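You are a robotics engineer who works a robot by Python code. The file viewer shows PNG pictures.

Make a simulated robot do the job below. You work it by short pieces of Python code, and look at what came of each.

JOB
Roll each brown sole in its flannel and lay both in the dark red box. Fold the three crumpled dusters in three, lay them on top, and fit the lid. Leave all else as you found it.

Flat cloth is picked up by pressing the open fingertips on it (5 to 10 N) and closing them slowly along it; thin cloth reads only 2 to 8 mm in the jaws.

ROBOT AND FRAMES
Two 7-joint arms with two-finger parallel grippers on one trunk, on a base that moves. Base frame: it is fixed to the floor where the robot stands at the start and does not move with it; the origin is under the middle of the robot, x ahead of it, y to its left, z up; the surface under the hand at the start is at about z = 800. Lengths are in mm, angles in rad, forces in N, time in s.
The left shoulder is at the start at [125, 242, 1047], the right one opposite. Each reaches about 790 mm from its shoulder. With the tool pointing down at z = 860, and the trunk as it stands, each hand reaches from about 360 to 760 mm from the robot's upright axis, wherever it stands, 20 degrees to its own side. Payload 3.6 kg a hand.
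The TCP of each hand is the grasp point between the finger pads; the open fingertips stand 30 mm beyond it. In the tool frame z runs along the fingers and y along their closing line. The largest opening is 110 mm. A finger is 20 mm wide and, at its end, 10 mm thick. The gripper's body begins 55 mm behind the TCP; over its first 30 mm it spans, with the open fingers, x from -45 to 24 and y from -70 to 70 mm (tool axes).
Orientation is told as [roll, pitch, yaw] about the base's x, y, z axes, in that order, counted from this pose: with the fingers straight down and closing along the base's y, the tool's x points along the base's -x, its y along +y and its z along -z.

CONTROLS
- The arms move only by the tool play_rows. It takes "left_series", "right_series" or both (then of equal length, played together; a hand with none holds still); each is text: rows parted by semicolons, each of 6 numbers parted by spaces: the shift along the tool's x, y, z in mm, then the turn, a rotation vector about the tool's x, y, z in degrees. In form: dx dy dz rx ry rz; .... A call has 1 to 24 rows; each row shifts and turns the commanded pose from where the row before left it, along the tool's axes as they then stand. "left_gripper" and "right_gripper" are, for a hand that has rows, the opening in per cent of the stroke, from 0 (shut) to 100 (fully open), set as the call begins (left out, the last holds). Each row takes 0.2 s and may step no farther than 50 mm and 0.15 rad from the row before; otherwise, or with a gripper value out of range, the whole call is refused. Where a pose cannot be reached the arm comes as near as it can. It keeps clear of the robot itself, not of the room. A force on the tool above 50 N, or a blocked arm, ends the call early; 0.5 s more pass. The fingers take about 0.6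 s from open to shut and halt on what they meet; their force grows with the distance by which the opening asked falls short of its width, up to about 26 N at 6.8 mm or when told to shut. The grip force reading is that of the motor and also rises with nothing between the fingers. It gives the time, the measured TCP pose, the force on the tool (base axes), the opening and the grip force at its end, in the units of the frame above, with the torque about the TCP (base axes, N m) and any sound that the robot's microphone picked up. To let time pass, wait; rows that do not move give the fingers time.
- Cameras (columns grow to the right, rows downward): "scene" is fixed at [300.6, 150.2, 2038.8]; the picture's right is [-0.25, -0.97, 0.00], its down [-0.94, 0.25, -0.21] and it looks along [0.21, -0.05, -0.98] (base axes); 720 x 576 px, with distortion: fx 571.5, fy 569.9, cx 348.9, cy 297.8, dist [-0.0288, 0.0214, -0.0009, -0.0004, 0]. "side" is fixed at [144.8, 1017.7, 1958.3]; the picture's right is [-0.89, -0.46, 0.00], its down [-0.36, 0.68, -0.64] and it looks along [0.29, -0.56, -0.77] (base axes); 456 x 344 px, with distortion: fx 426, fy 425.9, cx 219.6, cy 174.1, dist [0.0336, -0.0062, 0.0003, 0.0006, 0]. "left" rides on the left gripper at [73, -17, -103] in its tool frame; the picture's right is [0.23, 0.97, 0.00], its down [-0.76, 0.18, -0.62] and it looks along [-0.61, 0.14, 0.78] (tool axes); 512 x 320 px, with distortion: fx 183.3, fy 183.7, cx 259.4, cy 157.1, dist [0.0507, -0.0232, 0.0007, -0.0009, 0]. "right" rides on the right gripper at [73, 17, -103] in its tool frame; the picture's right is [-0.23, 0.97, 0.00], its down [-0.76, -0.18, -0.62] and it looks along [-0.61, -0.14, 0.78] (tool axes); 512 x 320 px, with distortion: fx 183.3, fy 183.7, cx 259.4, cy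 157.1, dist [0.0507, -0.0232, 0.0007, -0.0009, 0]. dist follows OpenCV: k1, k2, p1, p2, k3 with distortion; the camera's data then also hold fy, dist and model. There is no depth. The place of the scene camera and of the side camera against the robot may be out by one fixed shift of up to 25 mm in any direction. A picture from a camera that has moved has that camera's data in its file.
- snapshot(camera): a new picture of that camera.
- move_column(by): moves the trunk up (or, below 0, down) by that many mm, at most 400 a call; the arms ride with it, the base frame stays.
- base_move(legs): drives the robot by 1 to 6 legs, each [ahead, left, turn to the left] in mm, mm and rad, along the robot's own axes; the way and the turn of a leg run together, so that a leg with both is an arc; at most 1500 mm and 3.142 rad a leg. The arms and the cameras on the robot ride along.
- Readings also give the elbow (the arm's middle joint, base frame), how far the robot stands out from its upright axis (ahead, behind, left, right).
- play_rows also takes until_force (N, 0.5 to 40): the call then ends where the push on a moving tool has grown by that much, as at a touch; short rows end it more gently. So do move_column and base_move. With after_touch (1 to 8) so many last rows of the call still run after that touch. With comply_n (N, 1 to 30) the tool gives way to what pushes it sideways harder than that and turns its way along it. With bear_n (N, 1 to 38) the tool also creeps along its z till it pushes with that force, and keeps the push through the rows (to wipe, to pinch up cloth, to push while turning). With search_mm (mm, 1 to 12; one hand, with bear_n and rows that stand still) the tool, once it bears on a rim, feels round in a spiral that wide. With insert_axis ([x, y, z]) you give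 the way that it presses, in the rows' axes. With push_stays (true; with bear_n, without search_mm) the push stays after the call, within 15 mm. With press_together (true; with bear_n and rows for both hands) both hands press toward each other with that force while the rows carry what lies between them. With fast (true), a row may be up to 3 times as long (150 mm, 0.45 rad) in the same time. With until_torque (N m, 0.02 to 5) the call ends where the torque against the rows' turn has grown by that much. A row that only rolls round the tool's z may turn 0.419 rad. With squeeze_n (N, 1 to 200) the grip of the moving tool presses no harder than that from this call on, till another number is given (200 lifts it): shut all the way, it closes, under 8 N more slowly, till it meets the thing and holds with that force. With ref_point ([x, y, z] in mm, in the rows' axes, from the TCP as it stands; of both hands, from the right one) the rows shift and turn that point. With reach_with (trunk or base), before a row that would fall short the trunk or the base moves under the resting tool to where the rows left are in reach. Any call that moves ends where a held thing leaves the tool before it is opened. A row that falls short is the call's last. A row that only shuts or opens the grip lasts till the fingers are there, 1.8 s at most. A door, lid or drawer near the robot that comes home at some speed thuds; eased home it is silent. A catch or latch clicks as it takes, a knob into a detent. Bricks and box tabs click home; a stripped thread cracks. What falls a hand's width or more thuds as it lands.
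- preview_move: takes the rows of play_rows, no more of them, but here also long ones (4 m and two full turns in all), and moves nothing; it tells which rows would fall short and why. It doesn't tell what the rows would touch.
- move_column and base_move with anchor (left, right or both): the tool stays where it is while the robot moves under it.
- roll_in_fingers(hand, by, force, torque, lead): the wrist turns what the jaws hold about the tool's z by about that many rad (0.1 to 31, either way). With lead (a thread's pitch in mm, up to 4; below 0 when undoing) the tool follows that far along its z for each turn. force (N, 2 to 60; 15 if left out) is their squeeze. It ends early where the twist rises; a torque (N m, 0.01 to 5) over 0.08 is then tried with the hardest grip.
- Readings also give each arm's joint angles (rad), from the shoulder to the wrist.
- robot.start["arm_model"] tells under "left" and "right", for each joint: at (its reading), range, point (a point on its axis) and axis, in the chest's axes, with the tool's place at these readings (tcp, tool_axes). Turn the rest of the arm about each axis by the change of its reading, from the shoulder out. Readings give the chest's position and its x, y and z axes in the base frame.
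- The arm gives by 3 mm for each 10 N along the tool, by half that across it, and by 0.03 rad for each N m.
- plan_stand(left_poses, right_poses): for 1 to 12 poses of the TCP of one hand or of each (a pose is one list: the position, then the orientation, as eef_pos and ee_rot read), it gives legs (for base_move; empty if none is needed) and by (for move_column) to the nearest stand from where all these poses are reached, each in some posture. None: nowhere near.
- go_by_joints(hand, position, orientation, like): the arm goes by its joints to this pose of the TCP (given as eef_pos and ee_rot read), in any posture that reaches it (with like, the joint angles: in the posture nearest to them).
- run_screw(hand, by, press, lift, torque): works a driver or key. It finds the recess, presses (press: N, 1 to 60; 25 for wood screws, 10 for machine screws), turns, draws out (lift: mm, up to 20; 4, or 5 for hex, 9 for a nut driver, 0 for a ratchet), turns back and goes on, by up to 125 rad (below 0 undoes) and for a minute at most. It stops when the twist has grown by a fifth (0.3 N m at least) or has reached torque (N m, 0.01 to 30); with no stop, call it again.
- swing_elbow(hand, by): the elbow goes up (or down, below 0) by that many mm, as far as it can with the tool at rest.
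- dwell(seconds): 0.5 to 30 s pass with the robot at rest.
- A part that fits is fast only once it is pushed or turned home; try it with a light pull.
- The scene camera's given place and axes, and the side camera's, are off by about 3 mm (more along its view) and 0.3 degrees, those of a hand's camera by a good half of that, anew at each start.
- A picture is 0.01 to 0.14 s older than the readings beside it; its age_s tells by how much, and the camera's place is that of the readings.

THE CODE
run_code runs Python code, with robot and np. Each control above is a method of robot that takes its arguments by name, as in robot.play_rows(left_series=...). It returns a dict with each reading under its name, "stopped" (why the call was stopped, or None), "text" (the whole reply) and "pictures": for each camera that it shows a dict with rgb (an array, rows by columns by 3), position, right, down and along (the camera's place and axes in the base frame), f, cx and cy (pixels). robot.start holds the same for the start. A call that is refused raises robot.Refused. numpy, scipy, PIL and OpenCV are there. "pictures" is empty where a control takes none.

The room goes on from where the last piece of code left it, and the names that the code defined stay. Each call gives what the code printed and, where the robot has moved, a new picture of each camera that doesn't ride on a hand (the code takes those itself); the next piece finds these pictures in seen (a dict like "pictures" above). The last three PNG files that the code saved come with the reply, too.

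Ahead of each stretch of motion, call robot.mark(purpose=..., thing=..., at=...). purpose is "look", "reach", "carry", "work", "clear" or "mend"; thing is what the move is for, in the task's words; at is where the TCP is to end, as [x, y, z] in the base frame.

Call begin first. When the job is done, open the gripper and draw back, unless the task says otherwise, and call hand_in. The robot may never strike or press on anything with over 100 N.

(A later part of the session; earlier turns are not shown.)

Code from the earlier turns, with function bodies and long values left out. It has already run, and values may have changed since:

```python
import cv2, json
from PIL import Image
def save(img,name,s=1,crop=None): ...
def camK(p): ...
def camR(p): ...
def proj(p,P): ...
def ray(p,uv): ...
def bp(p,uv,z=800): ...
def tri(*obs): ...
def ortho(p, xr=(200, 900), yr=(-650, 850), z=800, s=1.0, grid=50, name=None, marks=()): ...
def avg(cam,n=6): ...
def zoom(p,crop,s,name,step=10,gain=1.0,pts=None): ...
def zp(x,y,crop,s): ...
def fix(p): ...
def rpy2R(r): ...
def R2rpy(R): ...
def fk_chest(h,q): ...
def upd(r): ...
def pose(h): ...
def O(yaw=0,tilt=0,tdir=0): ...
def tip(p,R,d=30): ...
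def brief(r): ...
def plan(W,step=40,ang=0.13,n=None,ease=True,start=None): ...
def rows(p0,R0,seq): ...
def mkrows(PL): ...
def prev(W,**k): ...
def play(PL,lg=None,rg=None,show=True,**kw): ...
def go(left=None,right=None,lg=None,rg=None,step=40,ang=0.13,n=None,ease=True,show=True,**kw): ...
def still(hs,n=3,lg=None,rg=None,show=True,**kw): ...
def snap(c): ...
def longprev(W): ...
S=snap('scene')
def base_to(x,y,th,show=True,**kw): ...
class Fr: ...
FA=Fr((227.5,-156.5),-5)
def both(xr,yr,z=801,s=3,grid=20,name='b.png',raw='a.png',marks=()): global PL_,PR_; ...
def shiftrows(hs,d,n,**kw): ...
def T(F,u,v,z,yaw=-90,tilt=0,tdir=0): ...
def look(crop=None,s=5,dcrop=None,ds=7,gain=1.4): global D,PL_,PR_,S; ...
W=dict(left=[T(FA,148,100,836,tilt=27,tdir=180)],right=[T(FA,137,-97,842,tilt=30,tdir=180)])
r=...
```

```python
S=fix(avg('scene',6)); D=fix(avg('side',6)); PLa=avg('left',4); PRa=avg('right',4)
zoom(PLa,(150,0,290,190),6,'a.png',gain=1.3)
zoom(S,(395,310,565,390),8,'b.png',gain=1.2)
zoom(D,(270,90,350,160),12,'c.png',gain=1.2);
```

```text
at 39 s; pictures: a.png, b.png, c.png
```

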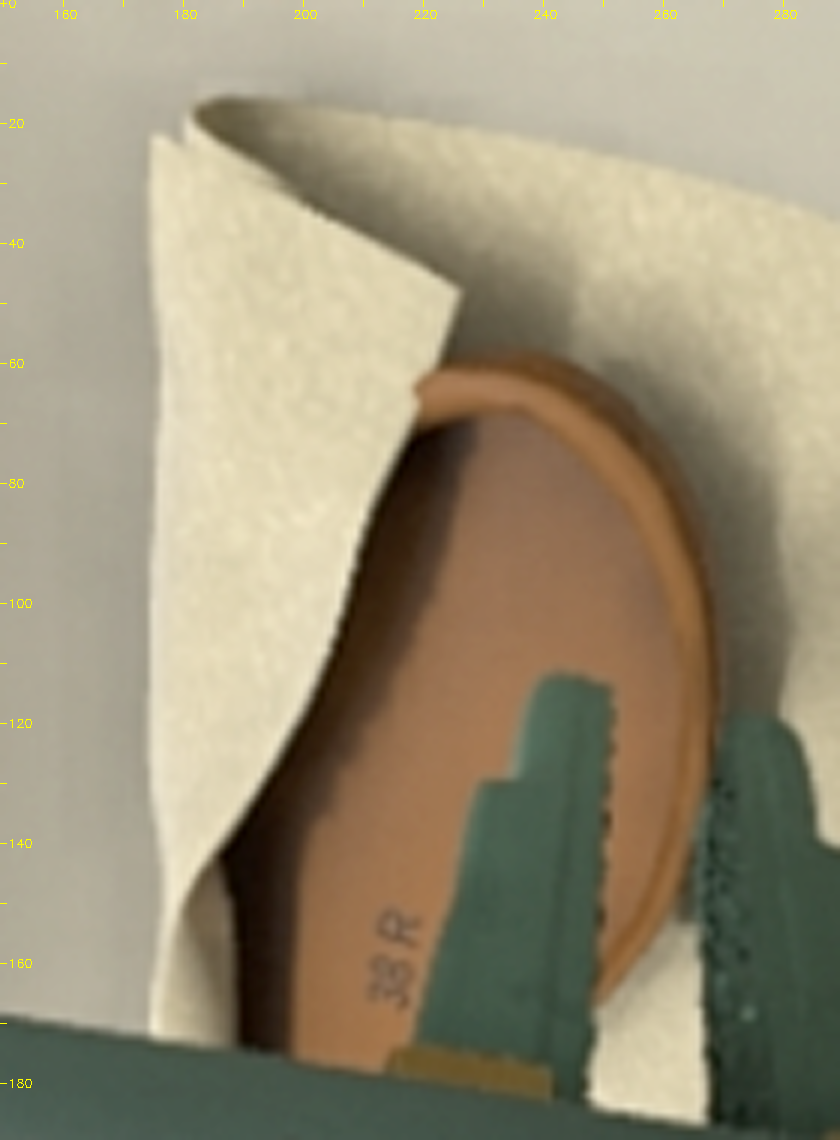

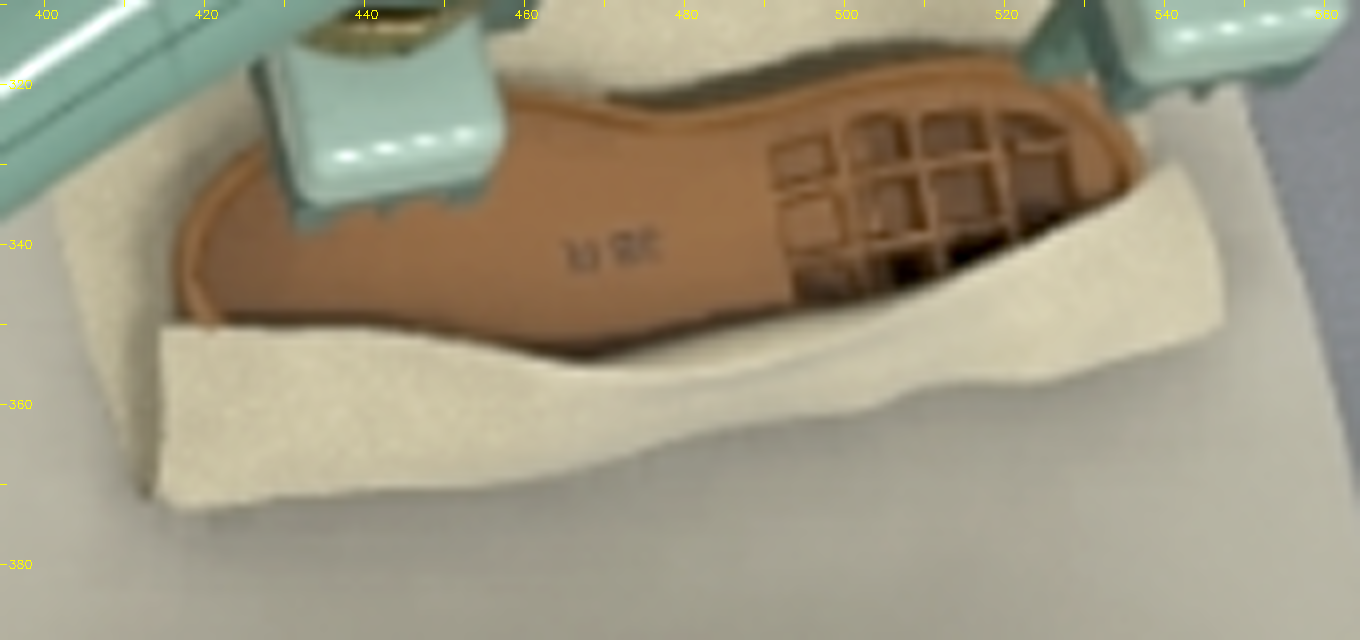

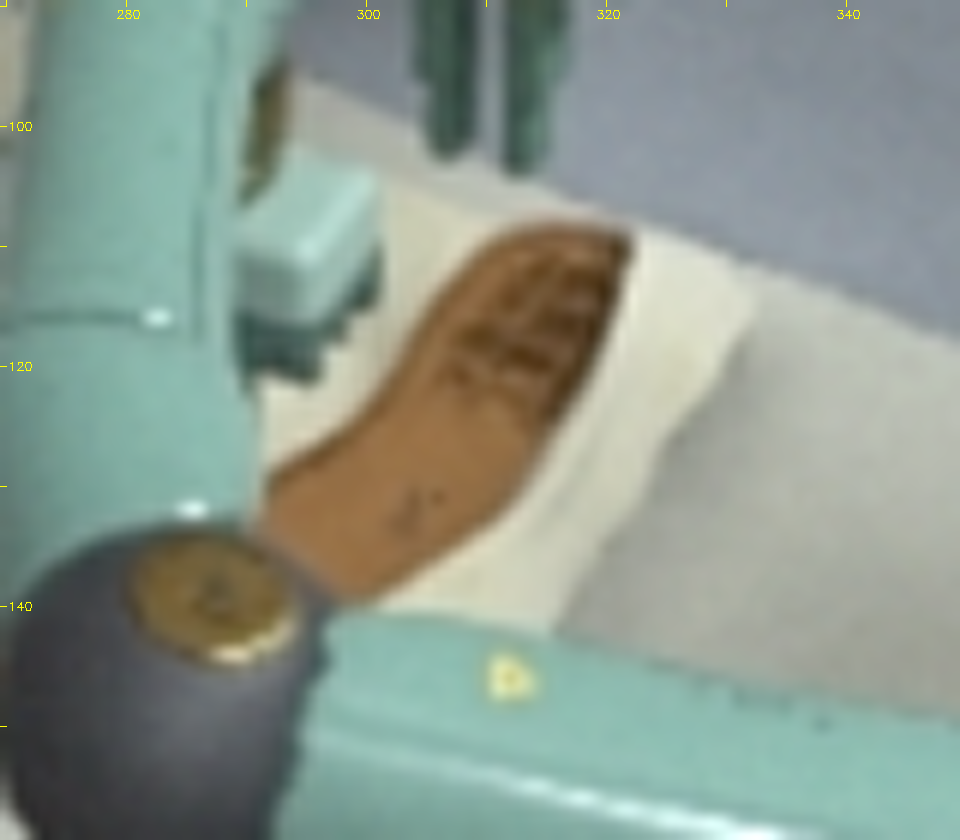

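```python
print('crease L',[ (FA.inv(x[0]),x[1]) for x in [tri((PLa,zp(462,290,(150,0),6)),(S,zp(160,326,(395,310),8)))]])
print('corner L',[ (FA.inv(x[0]),x[1]) for x in [tri((PLa,zp(152,132,(150,0),6)),(S,zp(172,506,(395,310),8)))]])
print('corner R',[ (FA.inv(x[0]),x[1]) for x in [tri((D,zp(758,292,(270,90),12)),(S,zp(1224,322,(395,310),8)))]])
for q in [(172,506),(330,497),(490,485),(620,452),(720,425),(850,410),(940,383),(1040,381),(1224,322)]: print('edge',FA.inv(bp(S,zp(*q,(395,310),8),820)))
for q in [(160,326),(380,328),(580,365),(800,325),(960,260),(1176,165)]: print('crease',FA.inv(bp(S,zp(*q,(395,310),8),835)))
for q in [(180,250),(1140,165),(1000,58),(680,115),(500,100)]: print('sole',FA.inv(bp(S,zp(*q,(395,310),8),830)))
zoom(PRa,(120,0,280,170),6,'a.png',gain=1.3);
```

```text
crease L [(array([156.1, 140.4, 825.7]), [2.2, 2.2])]
corner L [(array([109. , 146.2, 819.3]), [2.6, 2.6])]
corner R [(array([ 106.8, -149.5,  810.8]), [2.8, 2.8])]
edge [109.  143.6 820. ]
edge [104.2 101.7 820. ]
edge [100.   58.9 820. ]
edge [102.7  22.8 820. ]
edge [105.1  -5.1 820. ]
edge [103.1 -40.4 820. ]
edge [106.  -65.9 820. ]
edge [101.9 -92.6 820. ]
edge [ 108.9 -145.3  820. ]
crease [155.4 139.5 835. ]
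crease [144.9  82.1 835. ]
crease [126.2  31.8 835. ]
crease [126.6 -28.1 835. ]
crease [136.3 -74.2 835. ]
crease [ 151.4 -137.3  835. ]
sole [175.  129.6 830. ]
sole [ 153.6 -129.5  830. ]
sole [188.6 -99.  830. ]
sole [188.1 -10.2 830. ]
sole [200.4  36.8 830. ]
at 39 s; pictures: a.png
```

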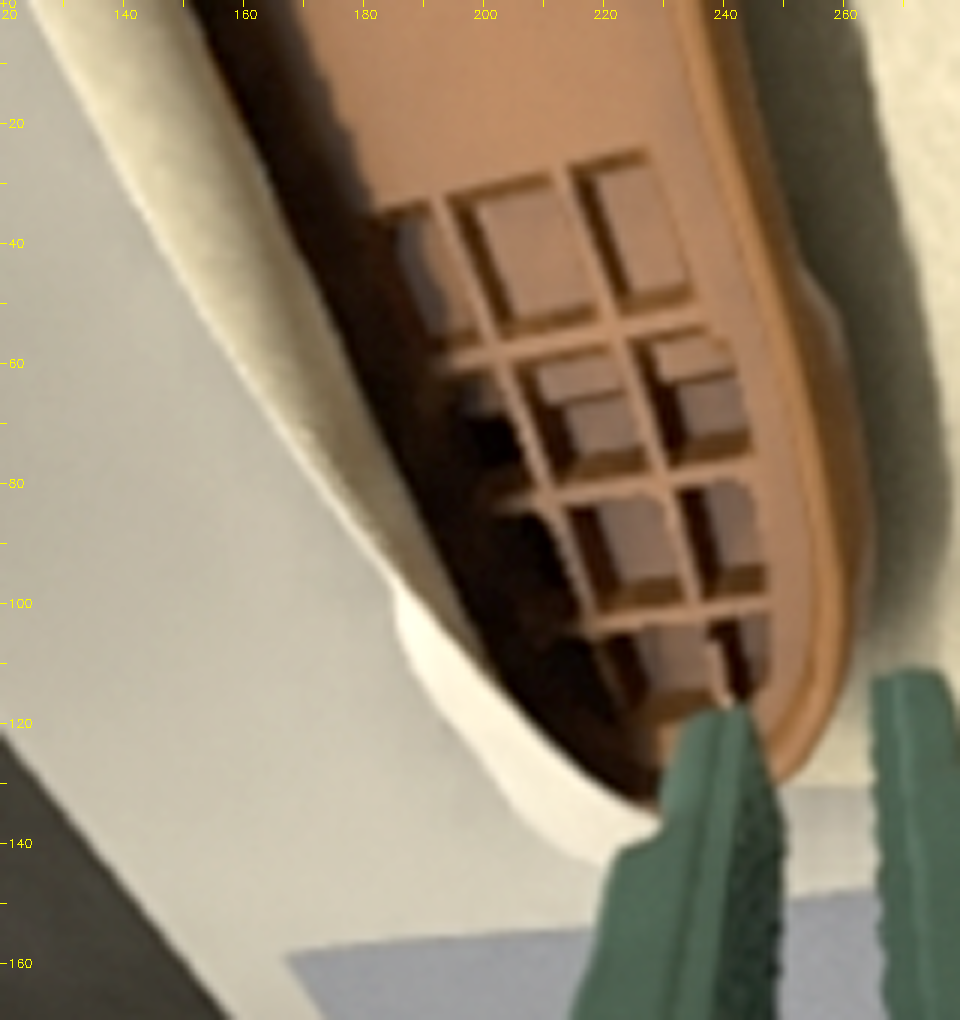

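```python
def FT(F,u,v,z,w,side=-1,yaw=-90,tilt=0,tdir=0):
    R=O(F.deg+yaw,tilt,F.deg+tdir); return F(u,v,z)-R@np.array([0,side*w/2,30.]),R
def okgo(W,**k):
    pk={a:k[a] for a in('step','ang','n','ease') if a in k}
    r=prev(W,**pk)
    if 'every row' not in r['text']: raise RuntimeError('not in reach')
    return go(**W,**k)
robot.mark(purpose='mend',thing='turn the hem of the beige flannel forward over the sole',at=FA(200,-90,880).tolist())
W=dict(left=[FT(FA,105,90,868,90,tilt=15),FT(FA,84,88,838,90,tilt=33),FT(FA,90,88,809,90,tilt=36)],right=[FT(FA,105,-92,870,90,tilt=15),FT(FA,84,-88,838,90,tilt=33),FT(FA,90,-88,808,90,tilt=36)])
r=okgo(W,lg=90,rg=90,step=30,ang=0.13)
look((380,280,600,450),6)
```

```text
8 rows: every row is in reach
t=40.7 stopped=None
 l p=[342.7, -79.0, 860.2] rpy=[36.3, 0.2, -94.7] F=[0.6, -0.1, 0.2] w=90.0 g=0.1 q=[1.99, 0.44, -1.82, 2.5, 1.63, -2.07, 1.22]
 r p=[327.3, -252.8, 858.8] rpy=[35.8, 0.0, -95.2] F=[0.5, 1.5, 1.0] w=90.0 g=0.0 q=[2.27, 0.34, -2.05, 2.5, -2.67, 1.71, 0.16]
at 41 s; pictures: scene, side, a.png, b.png
```

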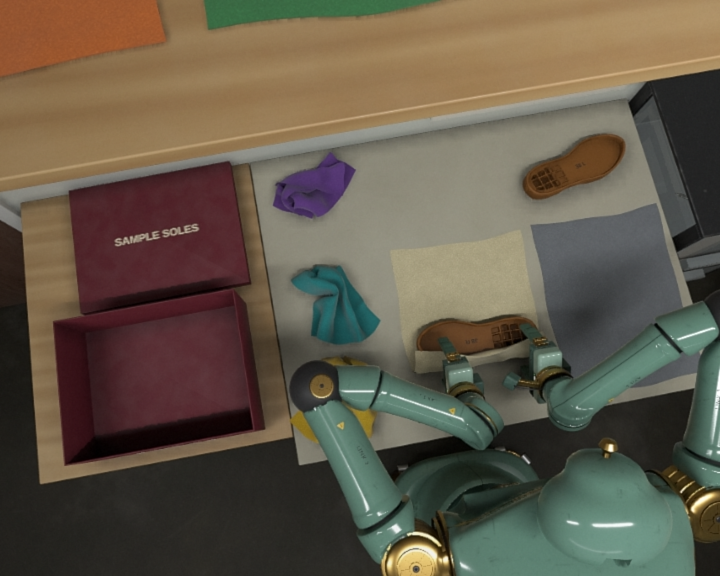

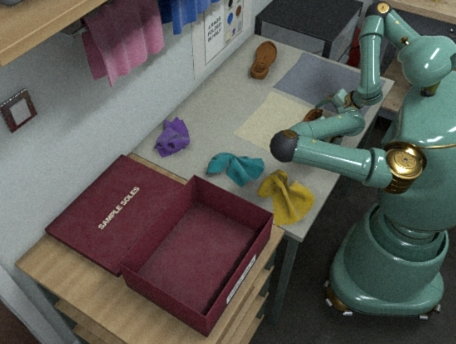

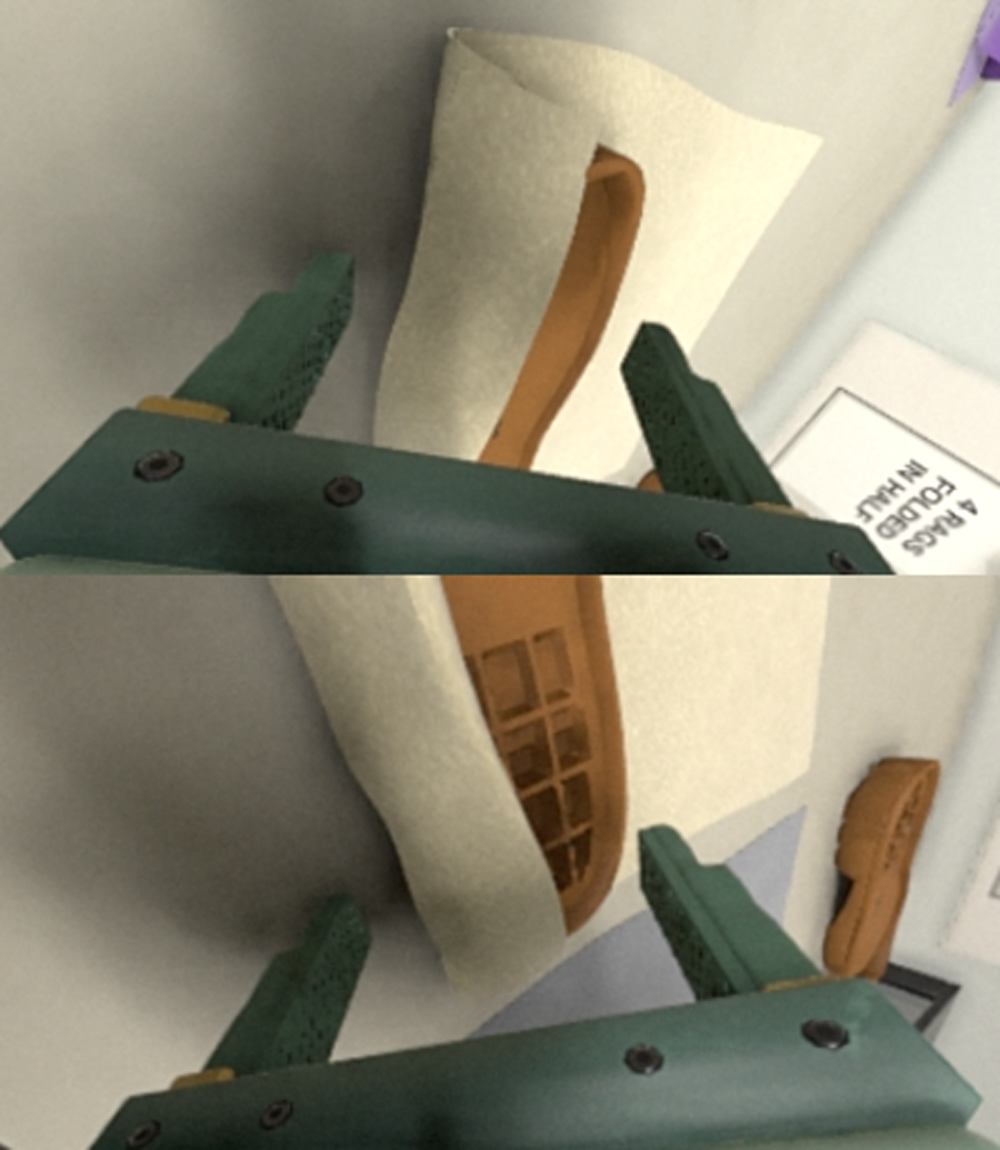

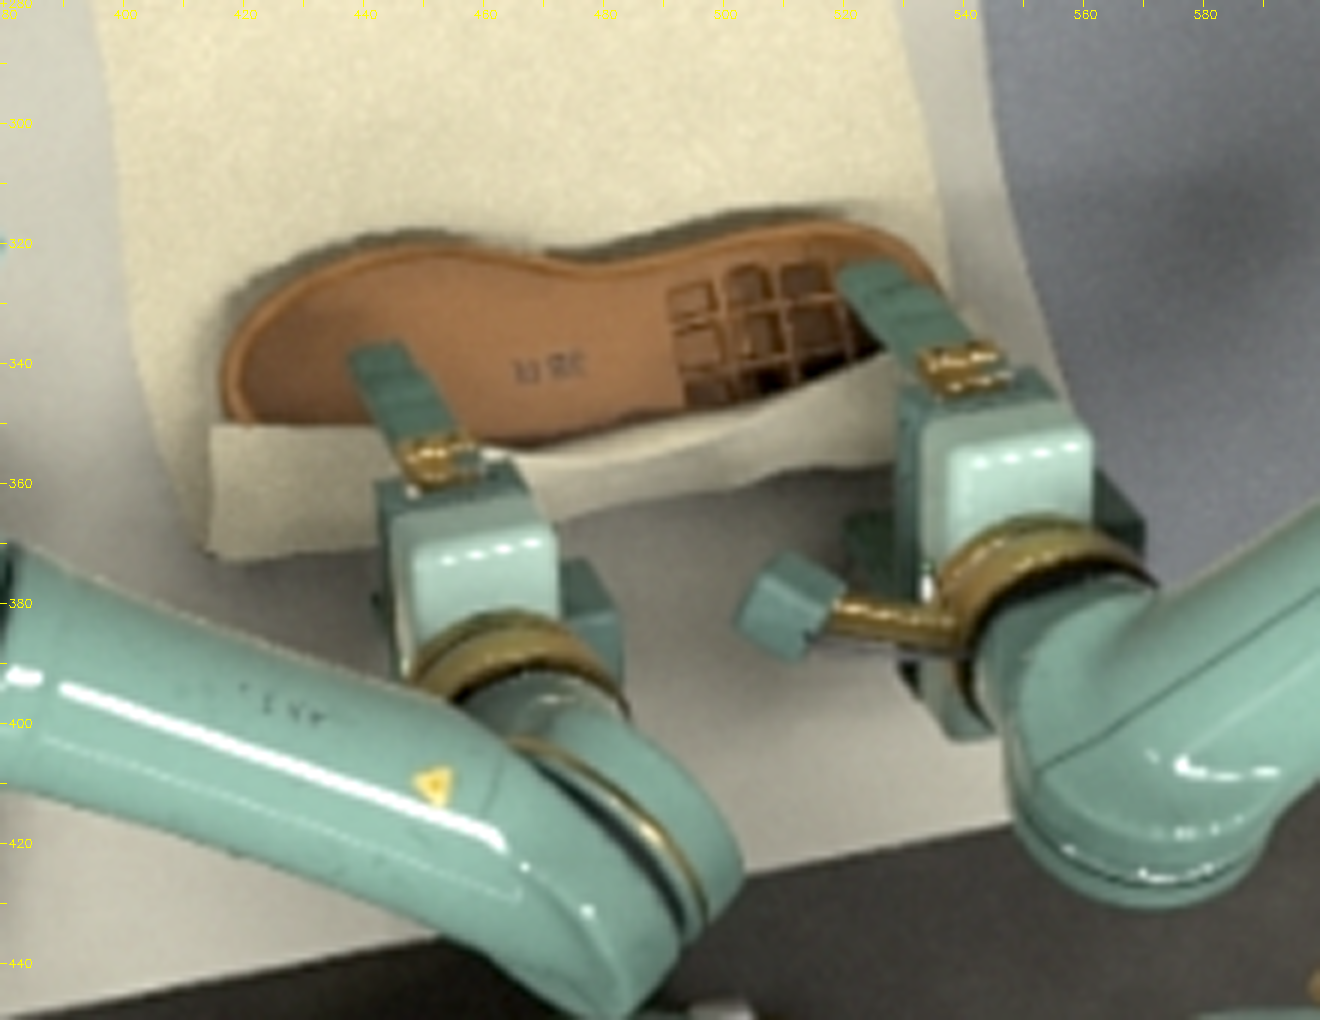

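```python
W=dict(left=[FT(FA,112,88,808,90,tilt=36),FT(FA,116,88,816,90,tilt=36),FT(FA,119,88,830,90,tilt=36)],right=[FT(FA,109,-88,808,90,tilt=36),FT(FA,112,-88,818,90,tilt=36),FT(FA,112,-88,834,90,tilt=36)])
r=okgo(W,step=10,ang=0.13)
look((380,280,600,450),6)
```

```text
6 rows: every row is in reach
t=42.4 stopped=None
 l p=[373.0, -80.7, 880.9] rpy=[35.9, -0.3, -95.2] F=[0.1, -0.1, 0.0] w=90.0 g=0.1 q=[2.0, 0.5, -1.74, 2.42, 1.63, -2.0, 1.02]
 r p=[350.4, -255.6, 885.0] rpy=[36.2, -0.1, -95.1] F=[0.7, 1.4, 1.1] w=90.0 g=0.0 q=[2.33, 0.4, -2.02, 2.44, -2.56, 1.65, 0.06]
at 42 s; pictures: scene, side, a.png, b.png
```

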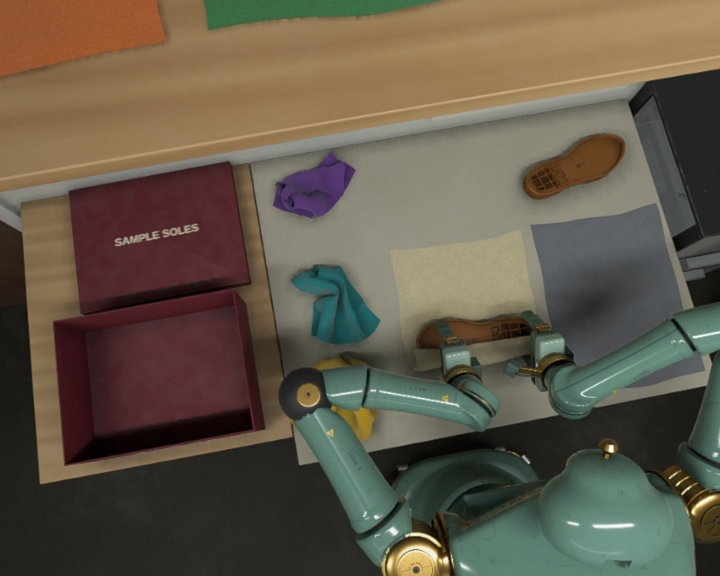

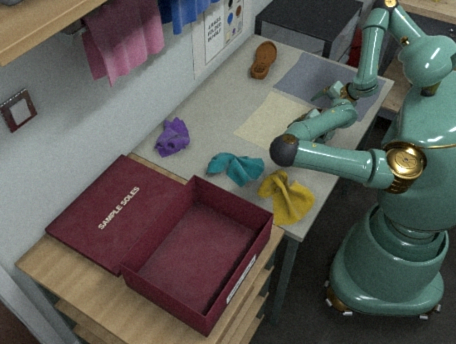

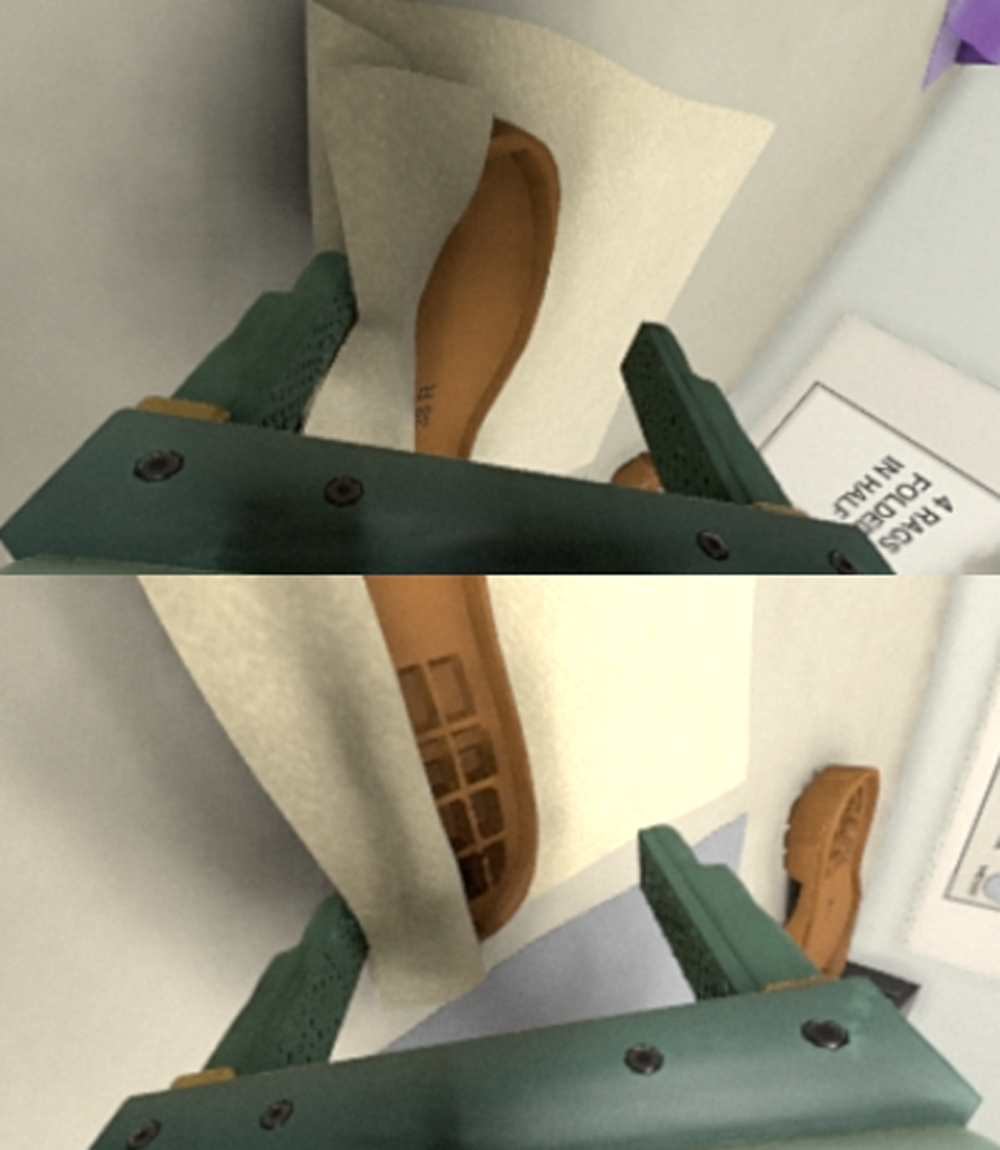

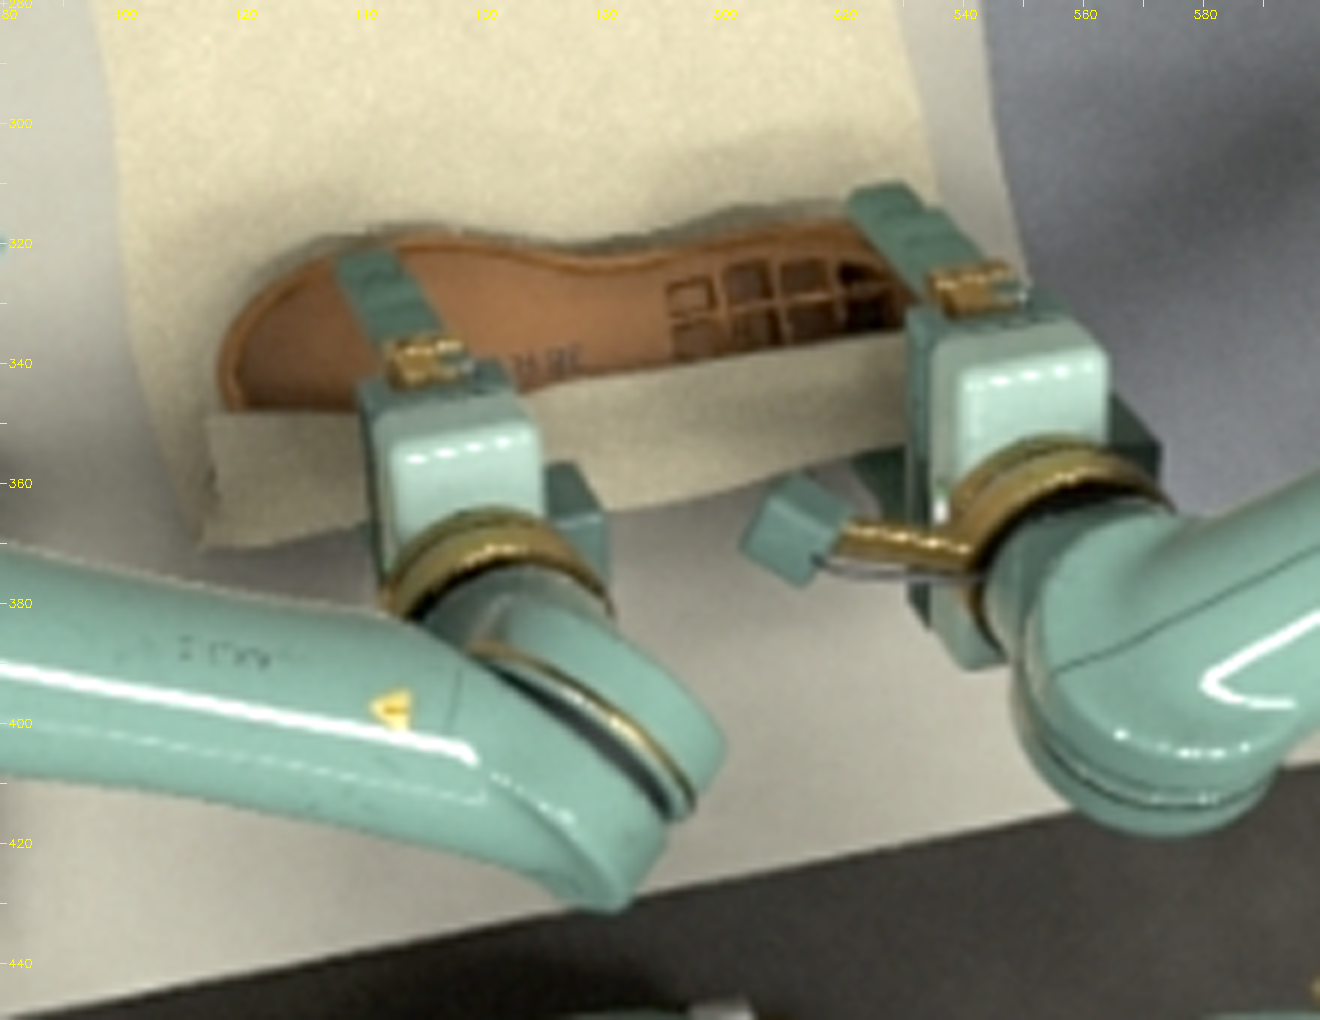

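```python
W=dict(left=[FT(FA,123,88,845,90,tilt=36),FT(FA,132,88,855,90,tilt=36),FT(FA,152,88,854,90,tilt=33),FT(FA,180,88,845,90,tilt=26),FT(FA,200,88,840,90,tilt=20)],
       right=[FT(FA,116,-88,852,90,tilt=36),FT(FA,126,-88,862,90,tilt=36),FT(FA,146,-88,861,90,tilt=33),FT(FA,174,-88,853,90,tilt=26),FT(FA,194,-88,848,90,tilt=20)])
r=okgo(W,step=12,ang=0.1)
look((380,250,600,420),6)
```

```text
11 rows: every row is in reach
t=45.1 stopped=None
 l p=[466.1, -88.6, 883.0] rpy=[19.8, -0.1, -94.9] F=[-0.3, 0.0, 0.2] w=90.0 g=0.1 q=[1.91, 0.51, -1.57, 1.92, 1.86, -1.85, 0.44]
 r p=[445.5, -263.8, 891.1] rpy=[19.9, 0.1, -94.9] F=[0.4, 0.9, 0.7] w=90.0 g=0.1 q=[2.25, 0.46, -1.93, 1.95, -2.1, 1.46, -0.5]
at 45 s; pictures: scene, side, a.png, b.png
```

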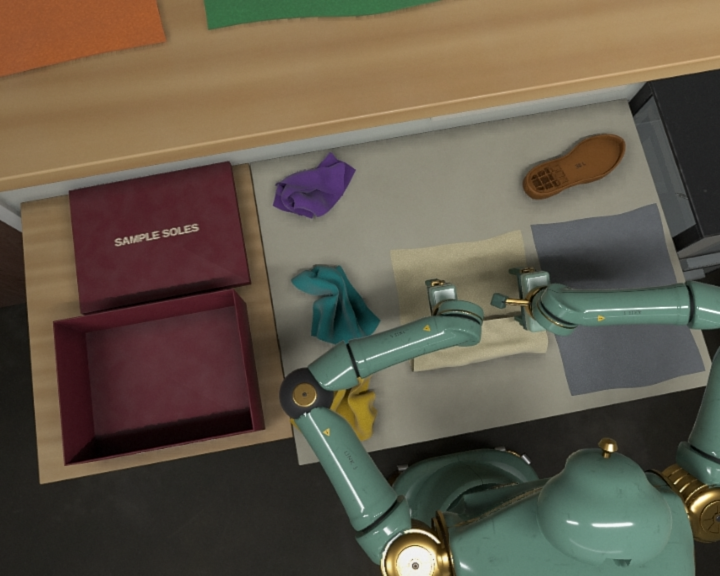

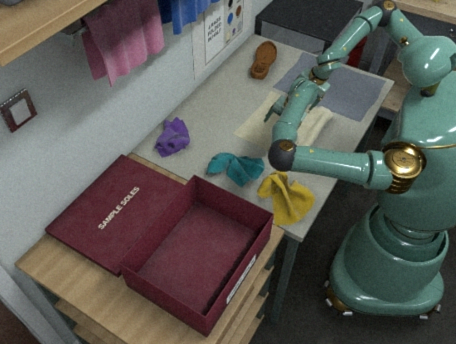

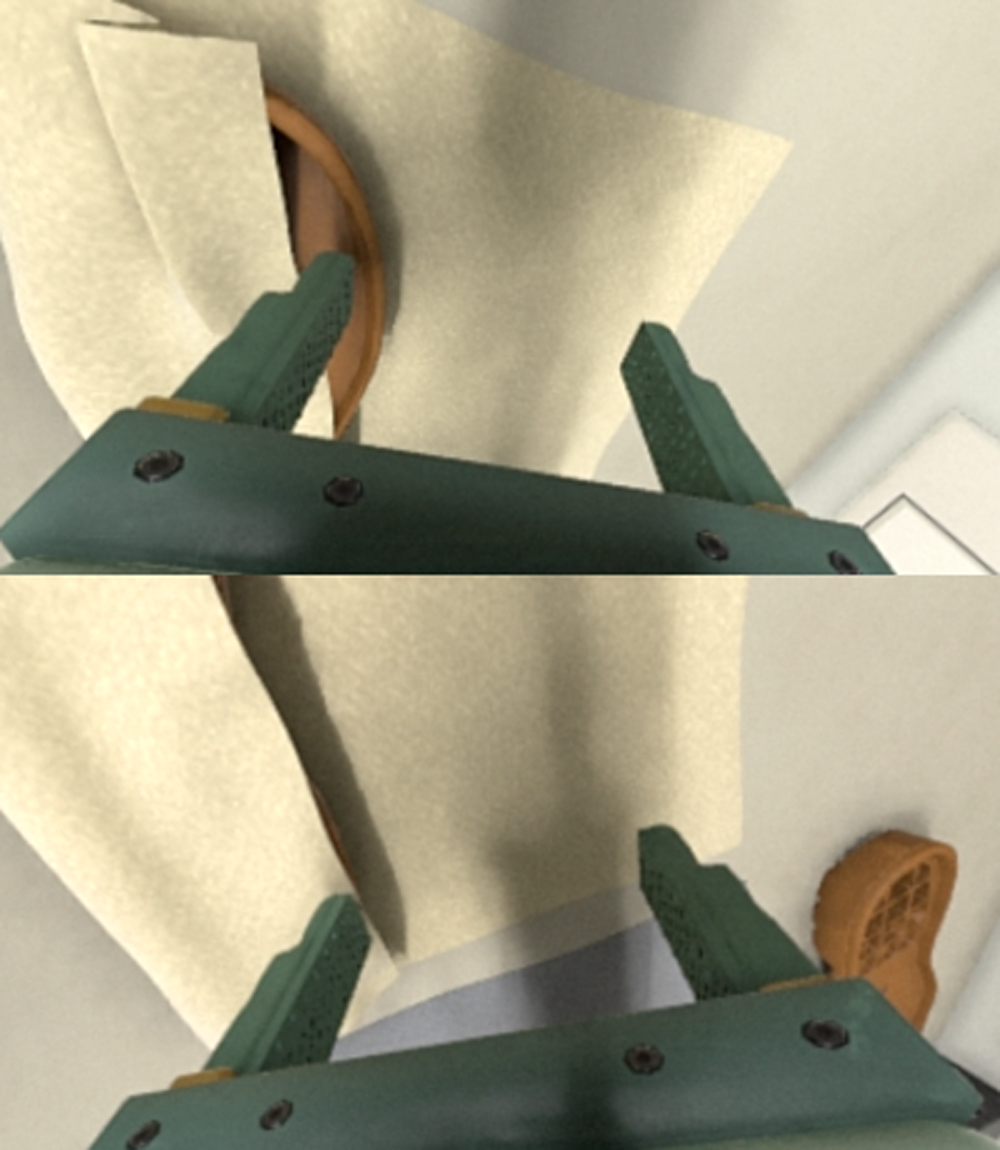

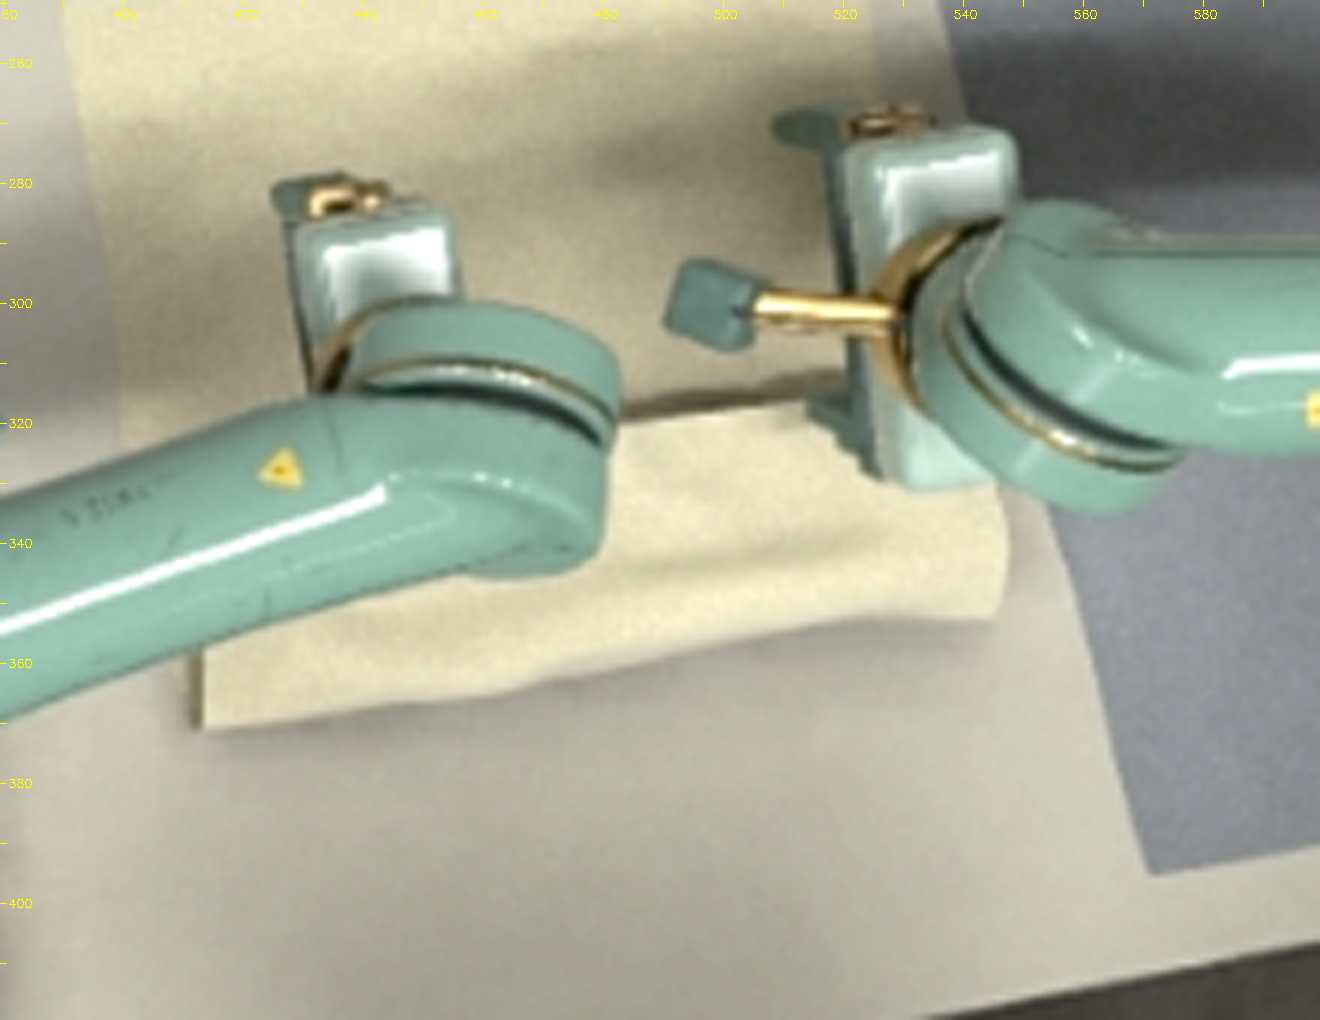

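```python
robot.mark(purpose='reach',thing='far edge of the beige flannel',at=FA(362,-100,830).tolist())
W=dict(left=[T(FA,310,96,868,tilt=8),T(FA,358,100,832)],right=[T(FA,305,-96,872,tilt=8),T(FA,358,-100,832)])
r=okgo(W,lg=45,rg=45,step=35)
def orthoF(p,F,ur,vr,z=801,s=3,grid=20,gain=1.25):
    us=ur[1]-np.arange(int((ur[1]-ur[0])*s))/s; vs=vr[1]-np.arange(int((vr[1]-vr[0])*s))/s
    U,V=np.meshgrid(us,vs,indexing='ij'); P=F.o+U[...,None]*F.u+V[...,None]*F.v; P[...,2]=z
    uv=np.nan_to_num(proj(p,P),nan=-100).astype(np.float32)
    im=cv2.remap(p['rgb'],uv[...,0],uv[...,1],cv2.INTER_CUBIC); im=(255*np.clip(im/255*gain,0,1)**0.85).astype(np.uint8)
    ov=im.copy()
    U_=range(int(np.ceil(ur[0]/grid))*grid,int(ur[1])+1,grid); V_=range(int(np.ceil(vr[0]/grid))*grid,int(vr[1])+1,grid)
    for x in U_: r=int(round((ur[1]-x)*s)); cv2.line(ov,(0,r),(im.shape[1],r),(255,255,255),1)
    for y in V_: c=int(round((vr[1]-y)*s)); cv2.line(ov,(c,0),(c,im.shape[0]),(255,255,255),1)
    im=cv2.addWeighted(ov,0.25,im,0.75,0)
    for x in U_: cv2.putText(im,str(x),(2,int(round((ur[1]-x)*s))-2),0,0.4,(255,0,0),1)
    for y in V_: cv2.putText(im,str(y),(int(round((vr[1]-y)*s))+2,12),0,0.4,(255,0,0),1)
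    return im
def bothF(F,ur,vr,z=801,s=3,grid=20,name='b.png'):
    global PL_,PR_
    PL_=snap('left'); PR_=snap('right')
    a=orthoF(PL_,F,ur,vr,z,s,grid); b=orthoF(PR_,F,ur,vr,z,s,grid)
    Image.fromarray(np.vstack([a,b]) if a.shape[1]>a.shape[0] else np.hstack([a,b])).save(name)
def sceneF(F,ur,vr,z=801,s=3,grid=20,name='c.png',n=3):
    global S
    S=fix(avg('scene',n)); Image.fromarray(orthoF(S,F,ur,vr,z,s,grid)).save(name)
bothF(FA,(290,430),(-200,200)); sceneF(FA,(60,430),(-200,200))
```

```text
6 rows: every row is in reach
t=46.7 stopped=None
 l p=[593.7, -88.7, 861.8] rpy=[-0.1, 0.0, -95.0] F=[0.6, 0.4, 0.0] w=45.2 g=0.1 q=[1.84, 0.16, -1.47, 0.86, 2.14, -1.99, -0.22]
 r p=[575.3, -287.2, 862.2] rpy=[-0.2, -0.2, -94.9] F=[0.3, 0.2, 0.3] w=45.5 g=0.1 q=[2.05, 0.13, -1.98, 0.87, -1.7, 1.69, -1.41]
at 47 s; pictures: scene, side, b.png, c.png
```

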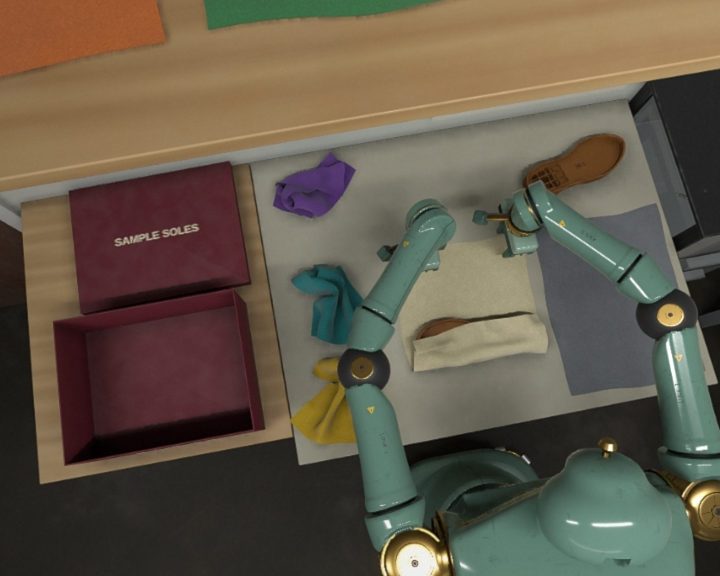

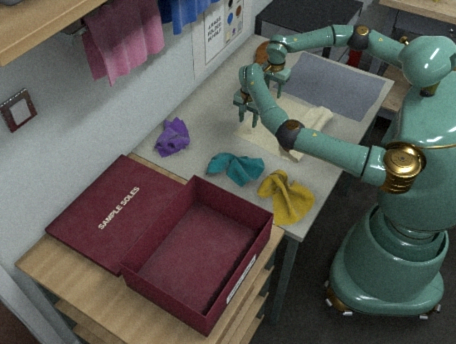

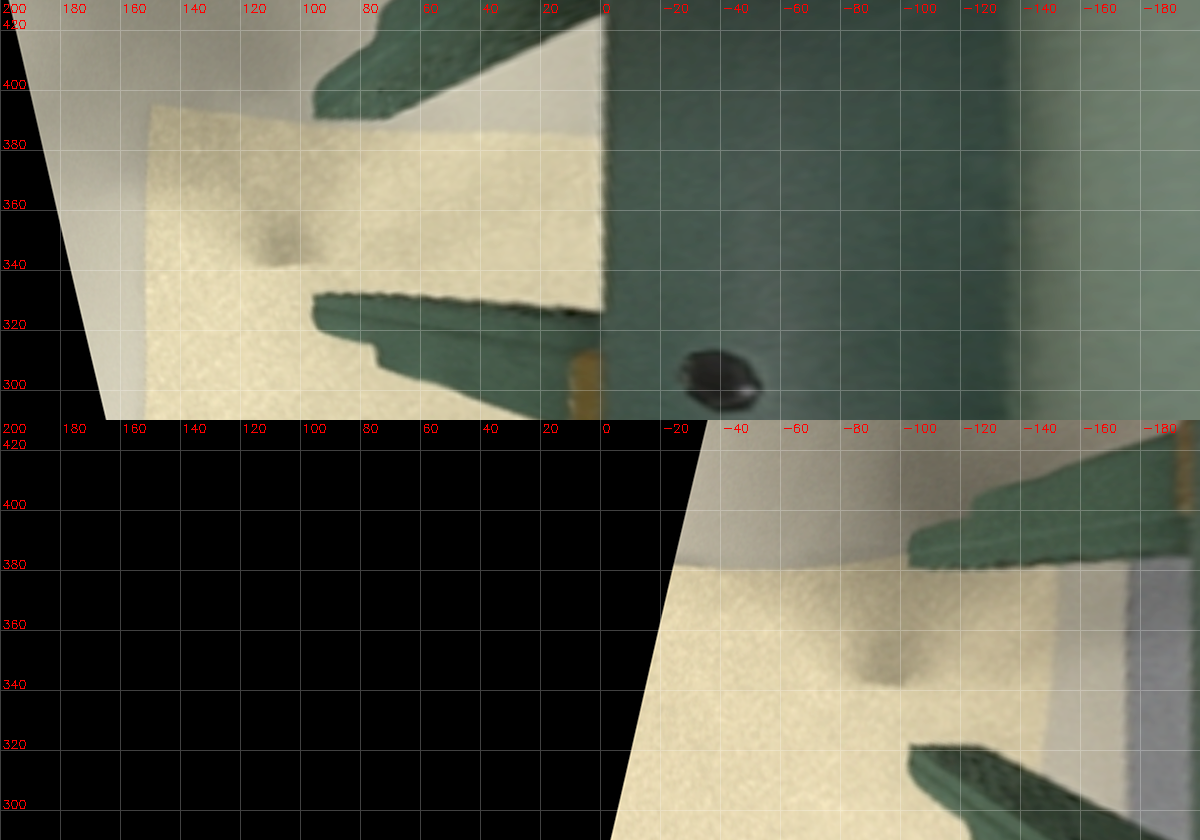

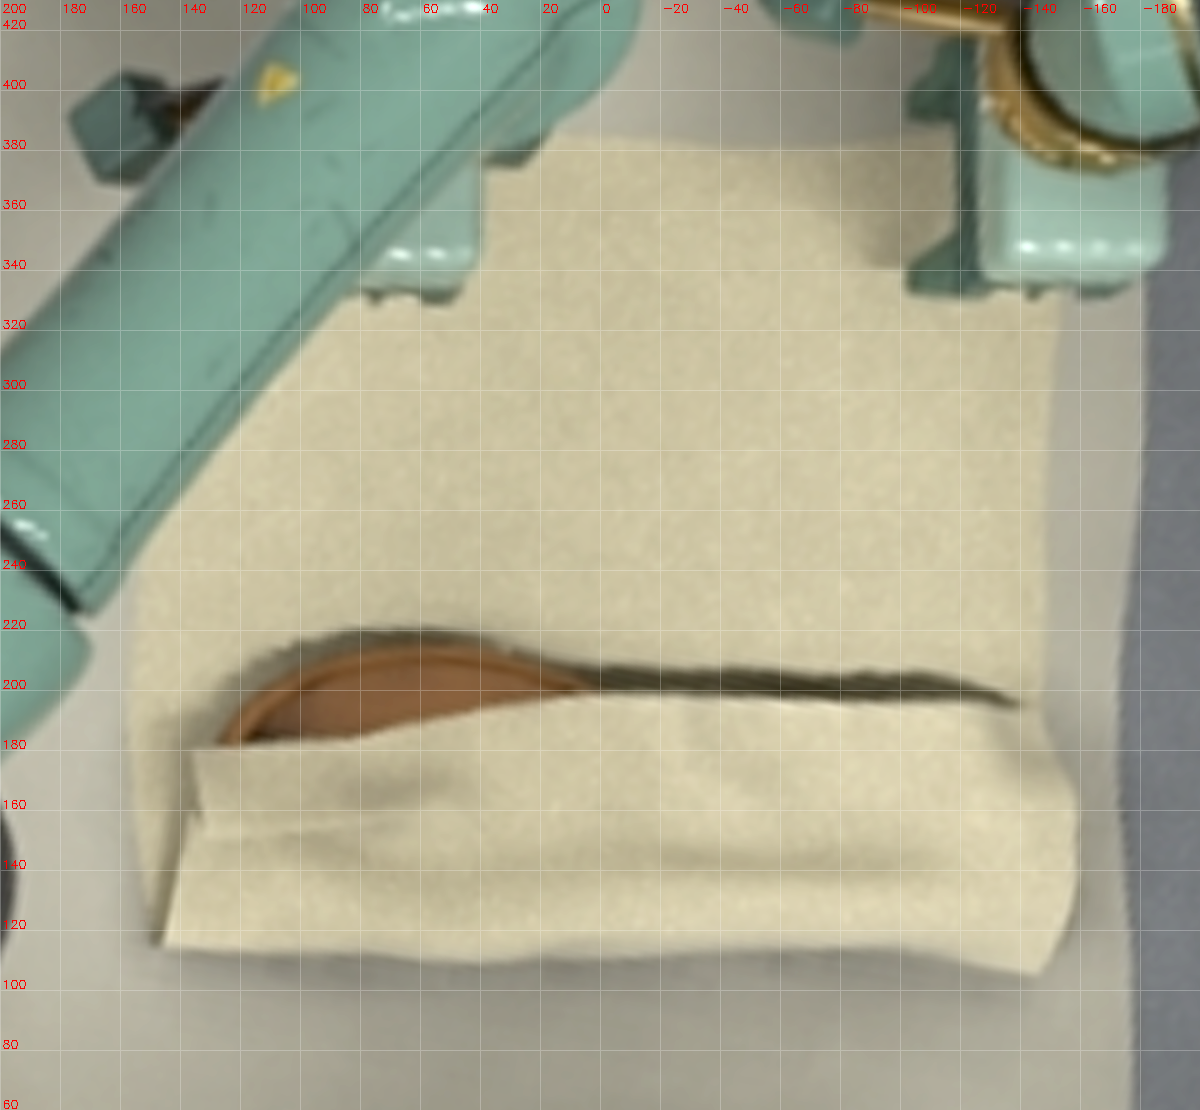

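```python
robot.mark(purpose='work',thing='pinch the far edge of the beige flannel',at=FA(345,-97,830).tolist())
r=go(left=[T(FA,361,103,803)],right=[T(FA,356,-97,802)],step=16,show=False)
r=still(['left','right'],n=3,bear_n=7)
r=shiftrows(['left','right'],-FA.u*14,4,extra=1,lg=0,rg=0,bear_n=7,squeeze_n=200)
look()
```

```text
t=49.1 stopped=None
 l p=[595.9, -84.9, 830.5] rpy=[0.3, -0.1, -95.1] F=[2.7, -0.7, 6.4] w=45.0 g=0.0 q=[1.78, 0.16, -1.47, 0.86, 2.06, -1.92, -0.27]
 r p=[573.7, -283.9, 827.4] rpy=[0.2, -0.2, -95.0] F=[-1.7, 0.2, 7.5] w=45.2 g=0.1 q=[1.98, 0.13, -1.97, 0.88, -1.72, 1.61, -1.36]
t=50.6 stopped=None
 l p=[580.7, -84.6, 830.3] rpy=[0.5, -0.1, -95.1] F=[0.2, -0.3, 5.9] w=2.5 g=3.9 q=[1.78, 0.22, -1.48, 0.99, 2.07, -1.92, -0.19]
 r p=[558.8, -282.6, 827.6] rpy=[0.4, -0.1, -95.1] F=[-0.9, 0.8, 6.4] w=2.5 g=5.5 q=[2.0, 0.18, -1.97, 1.02, -1.73, 1.58, -1.27]
at 51 s; pictures: scene, side, a.png
```

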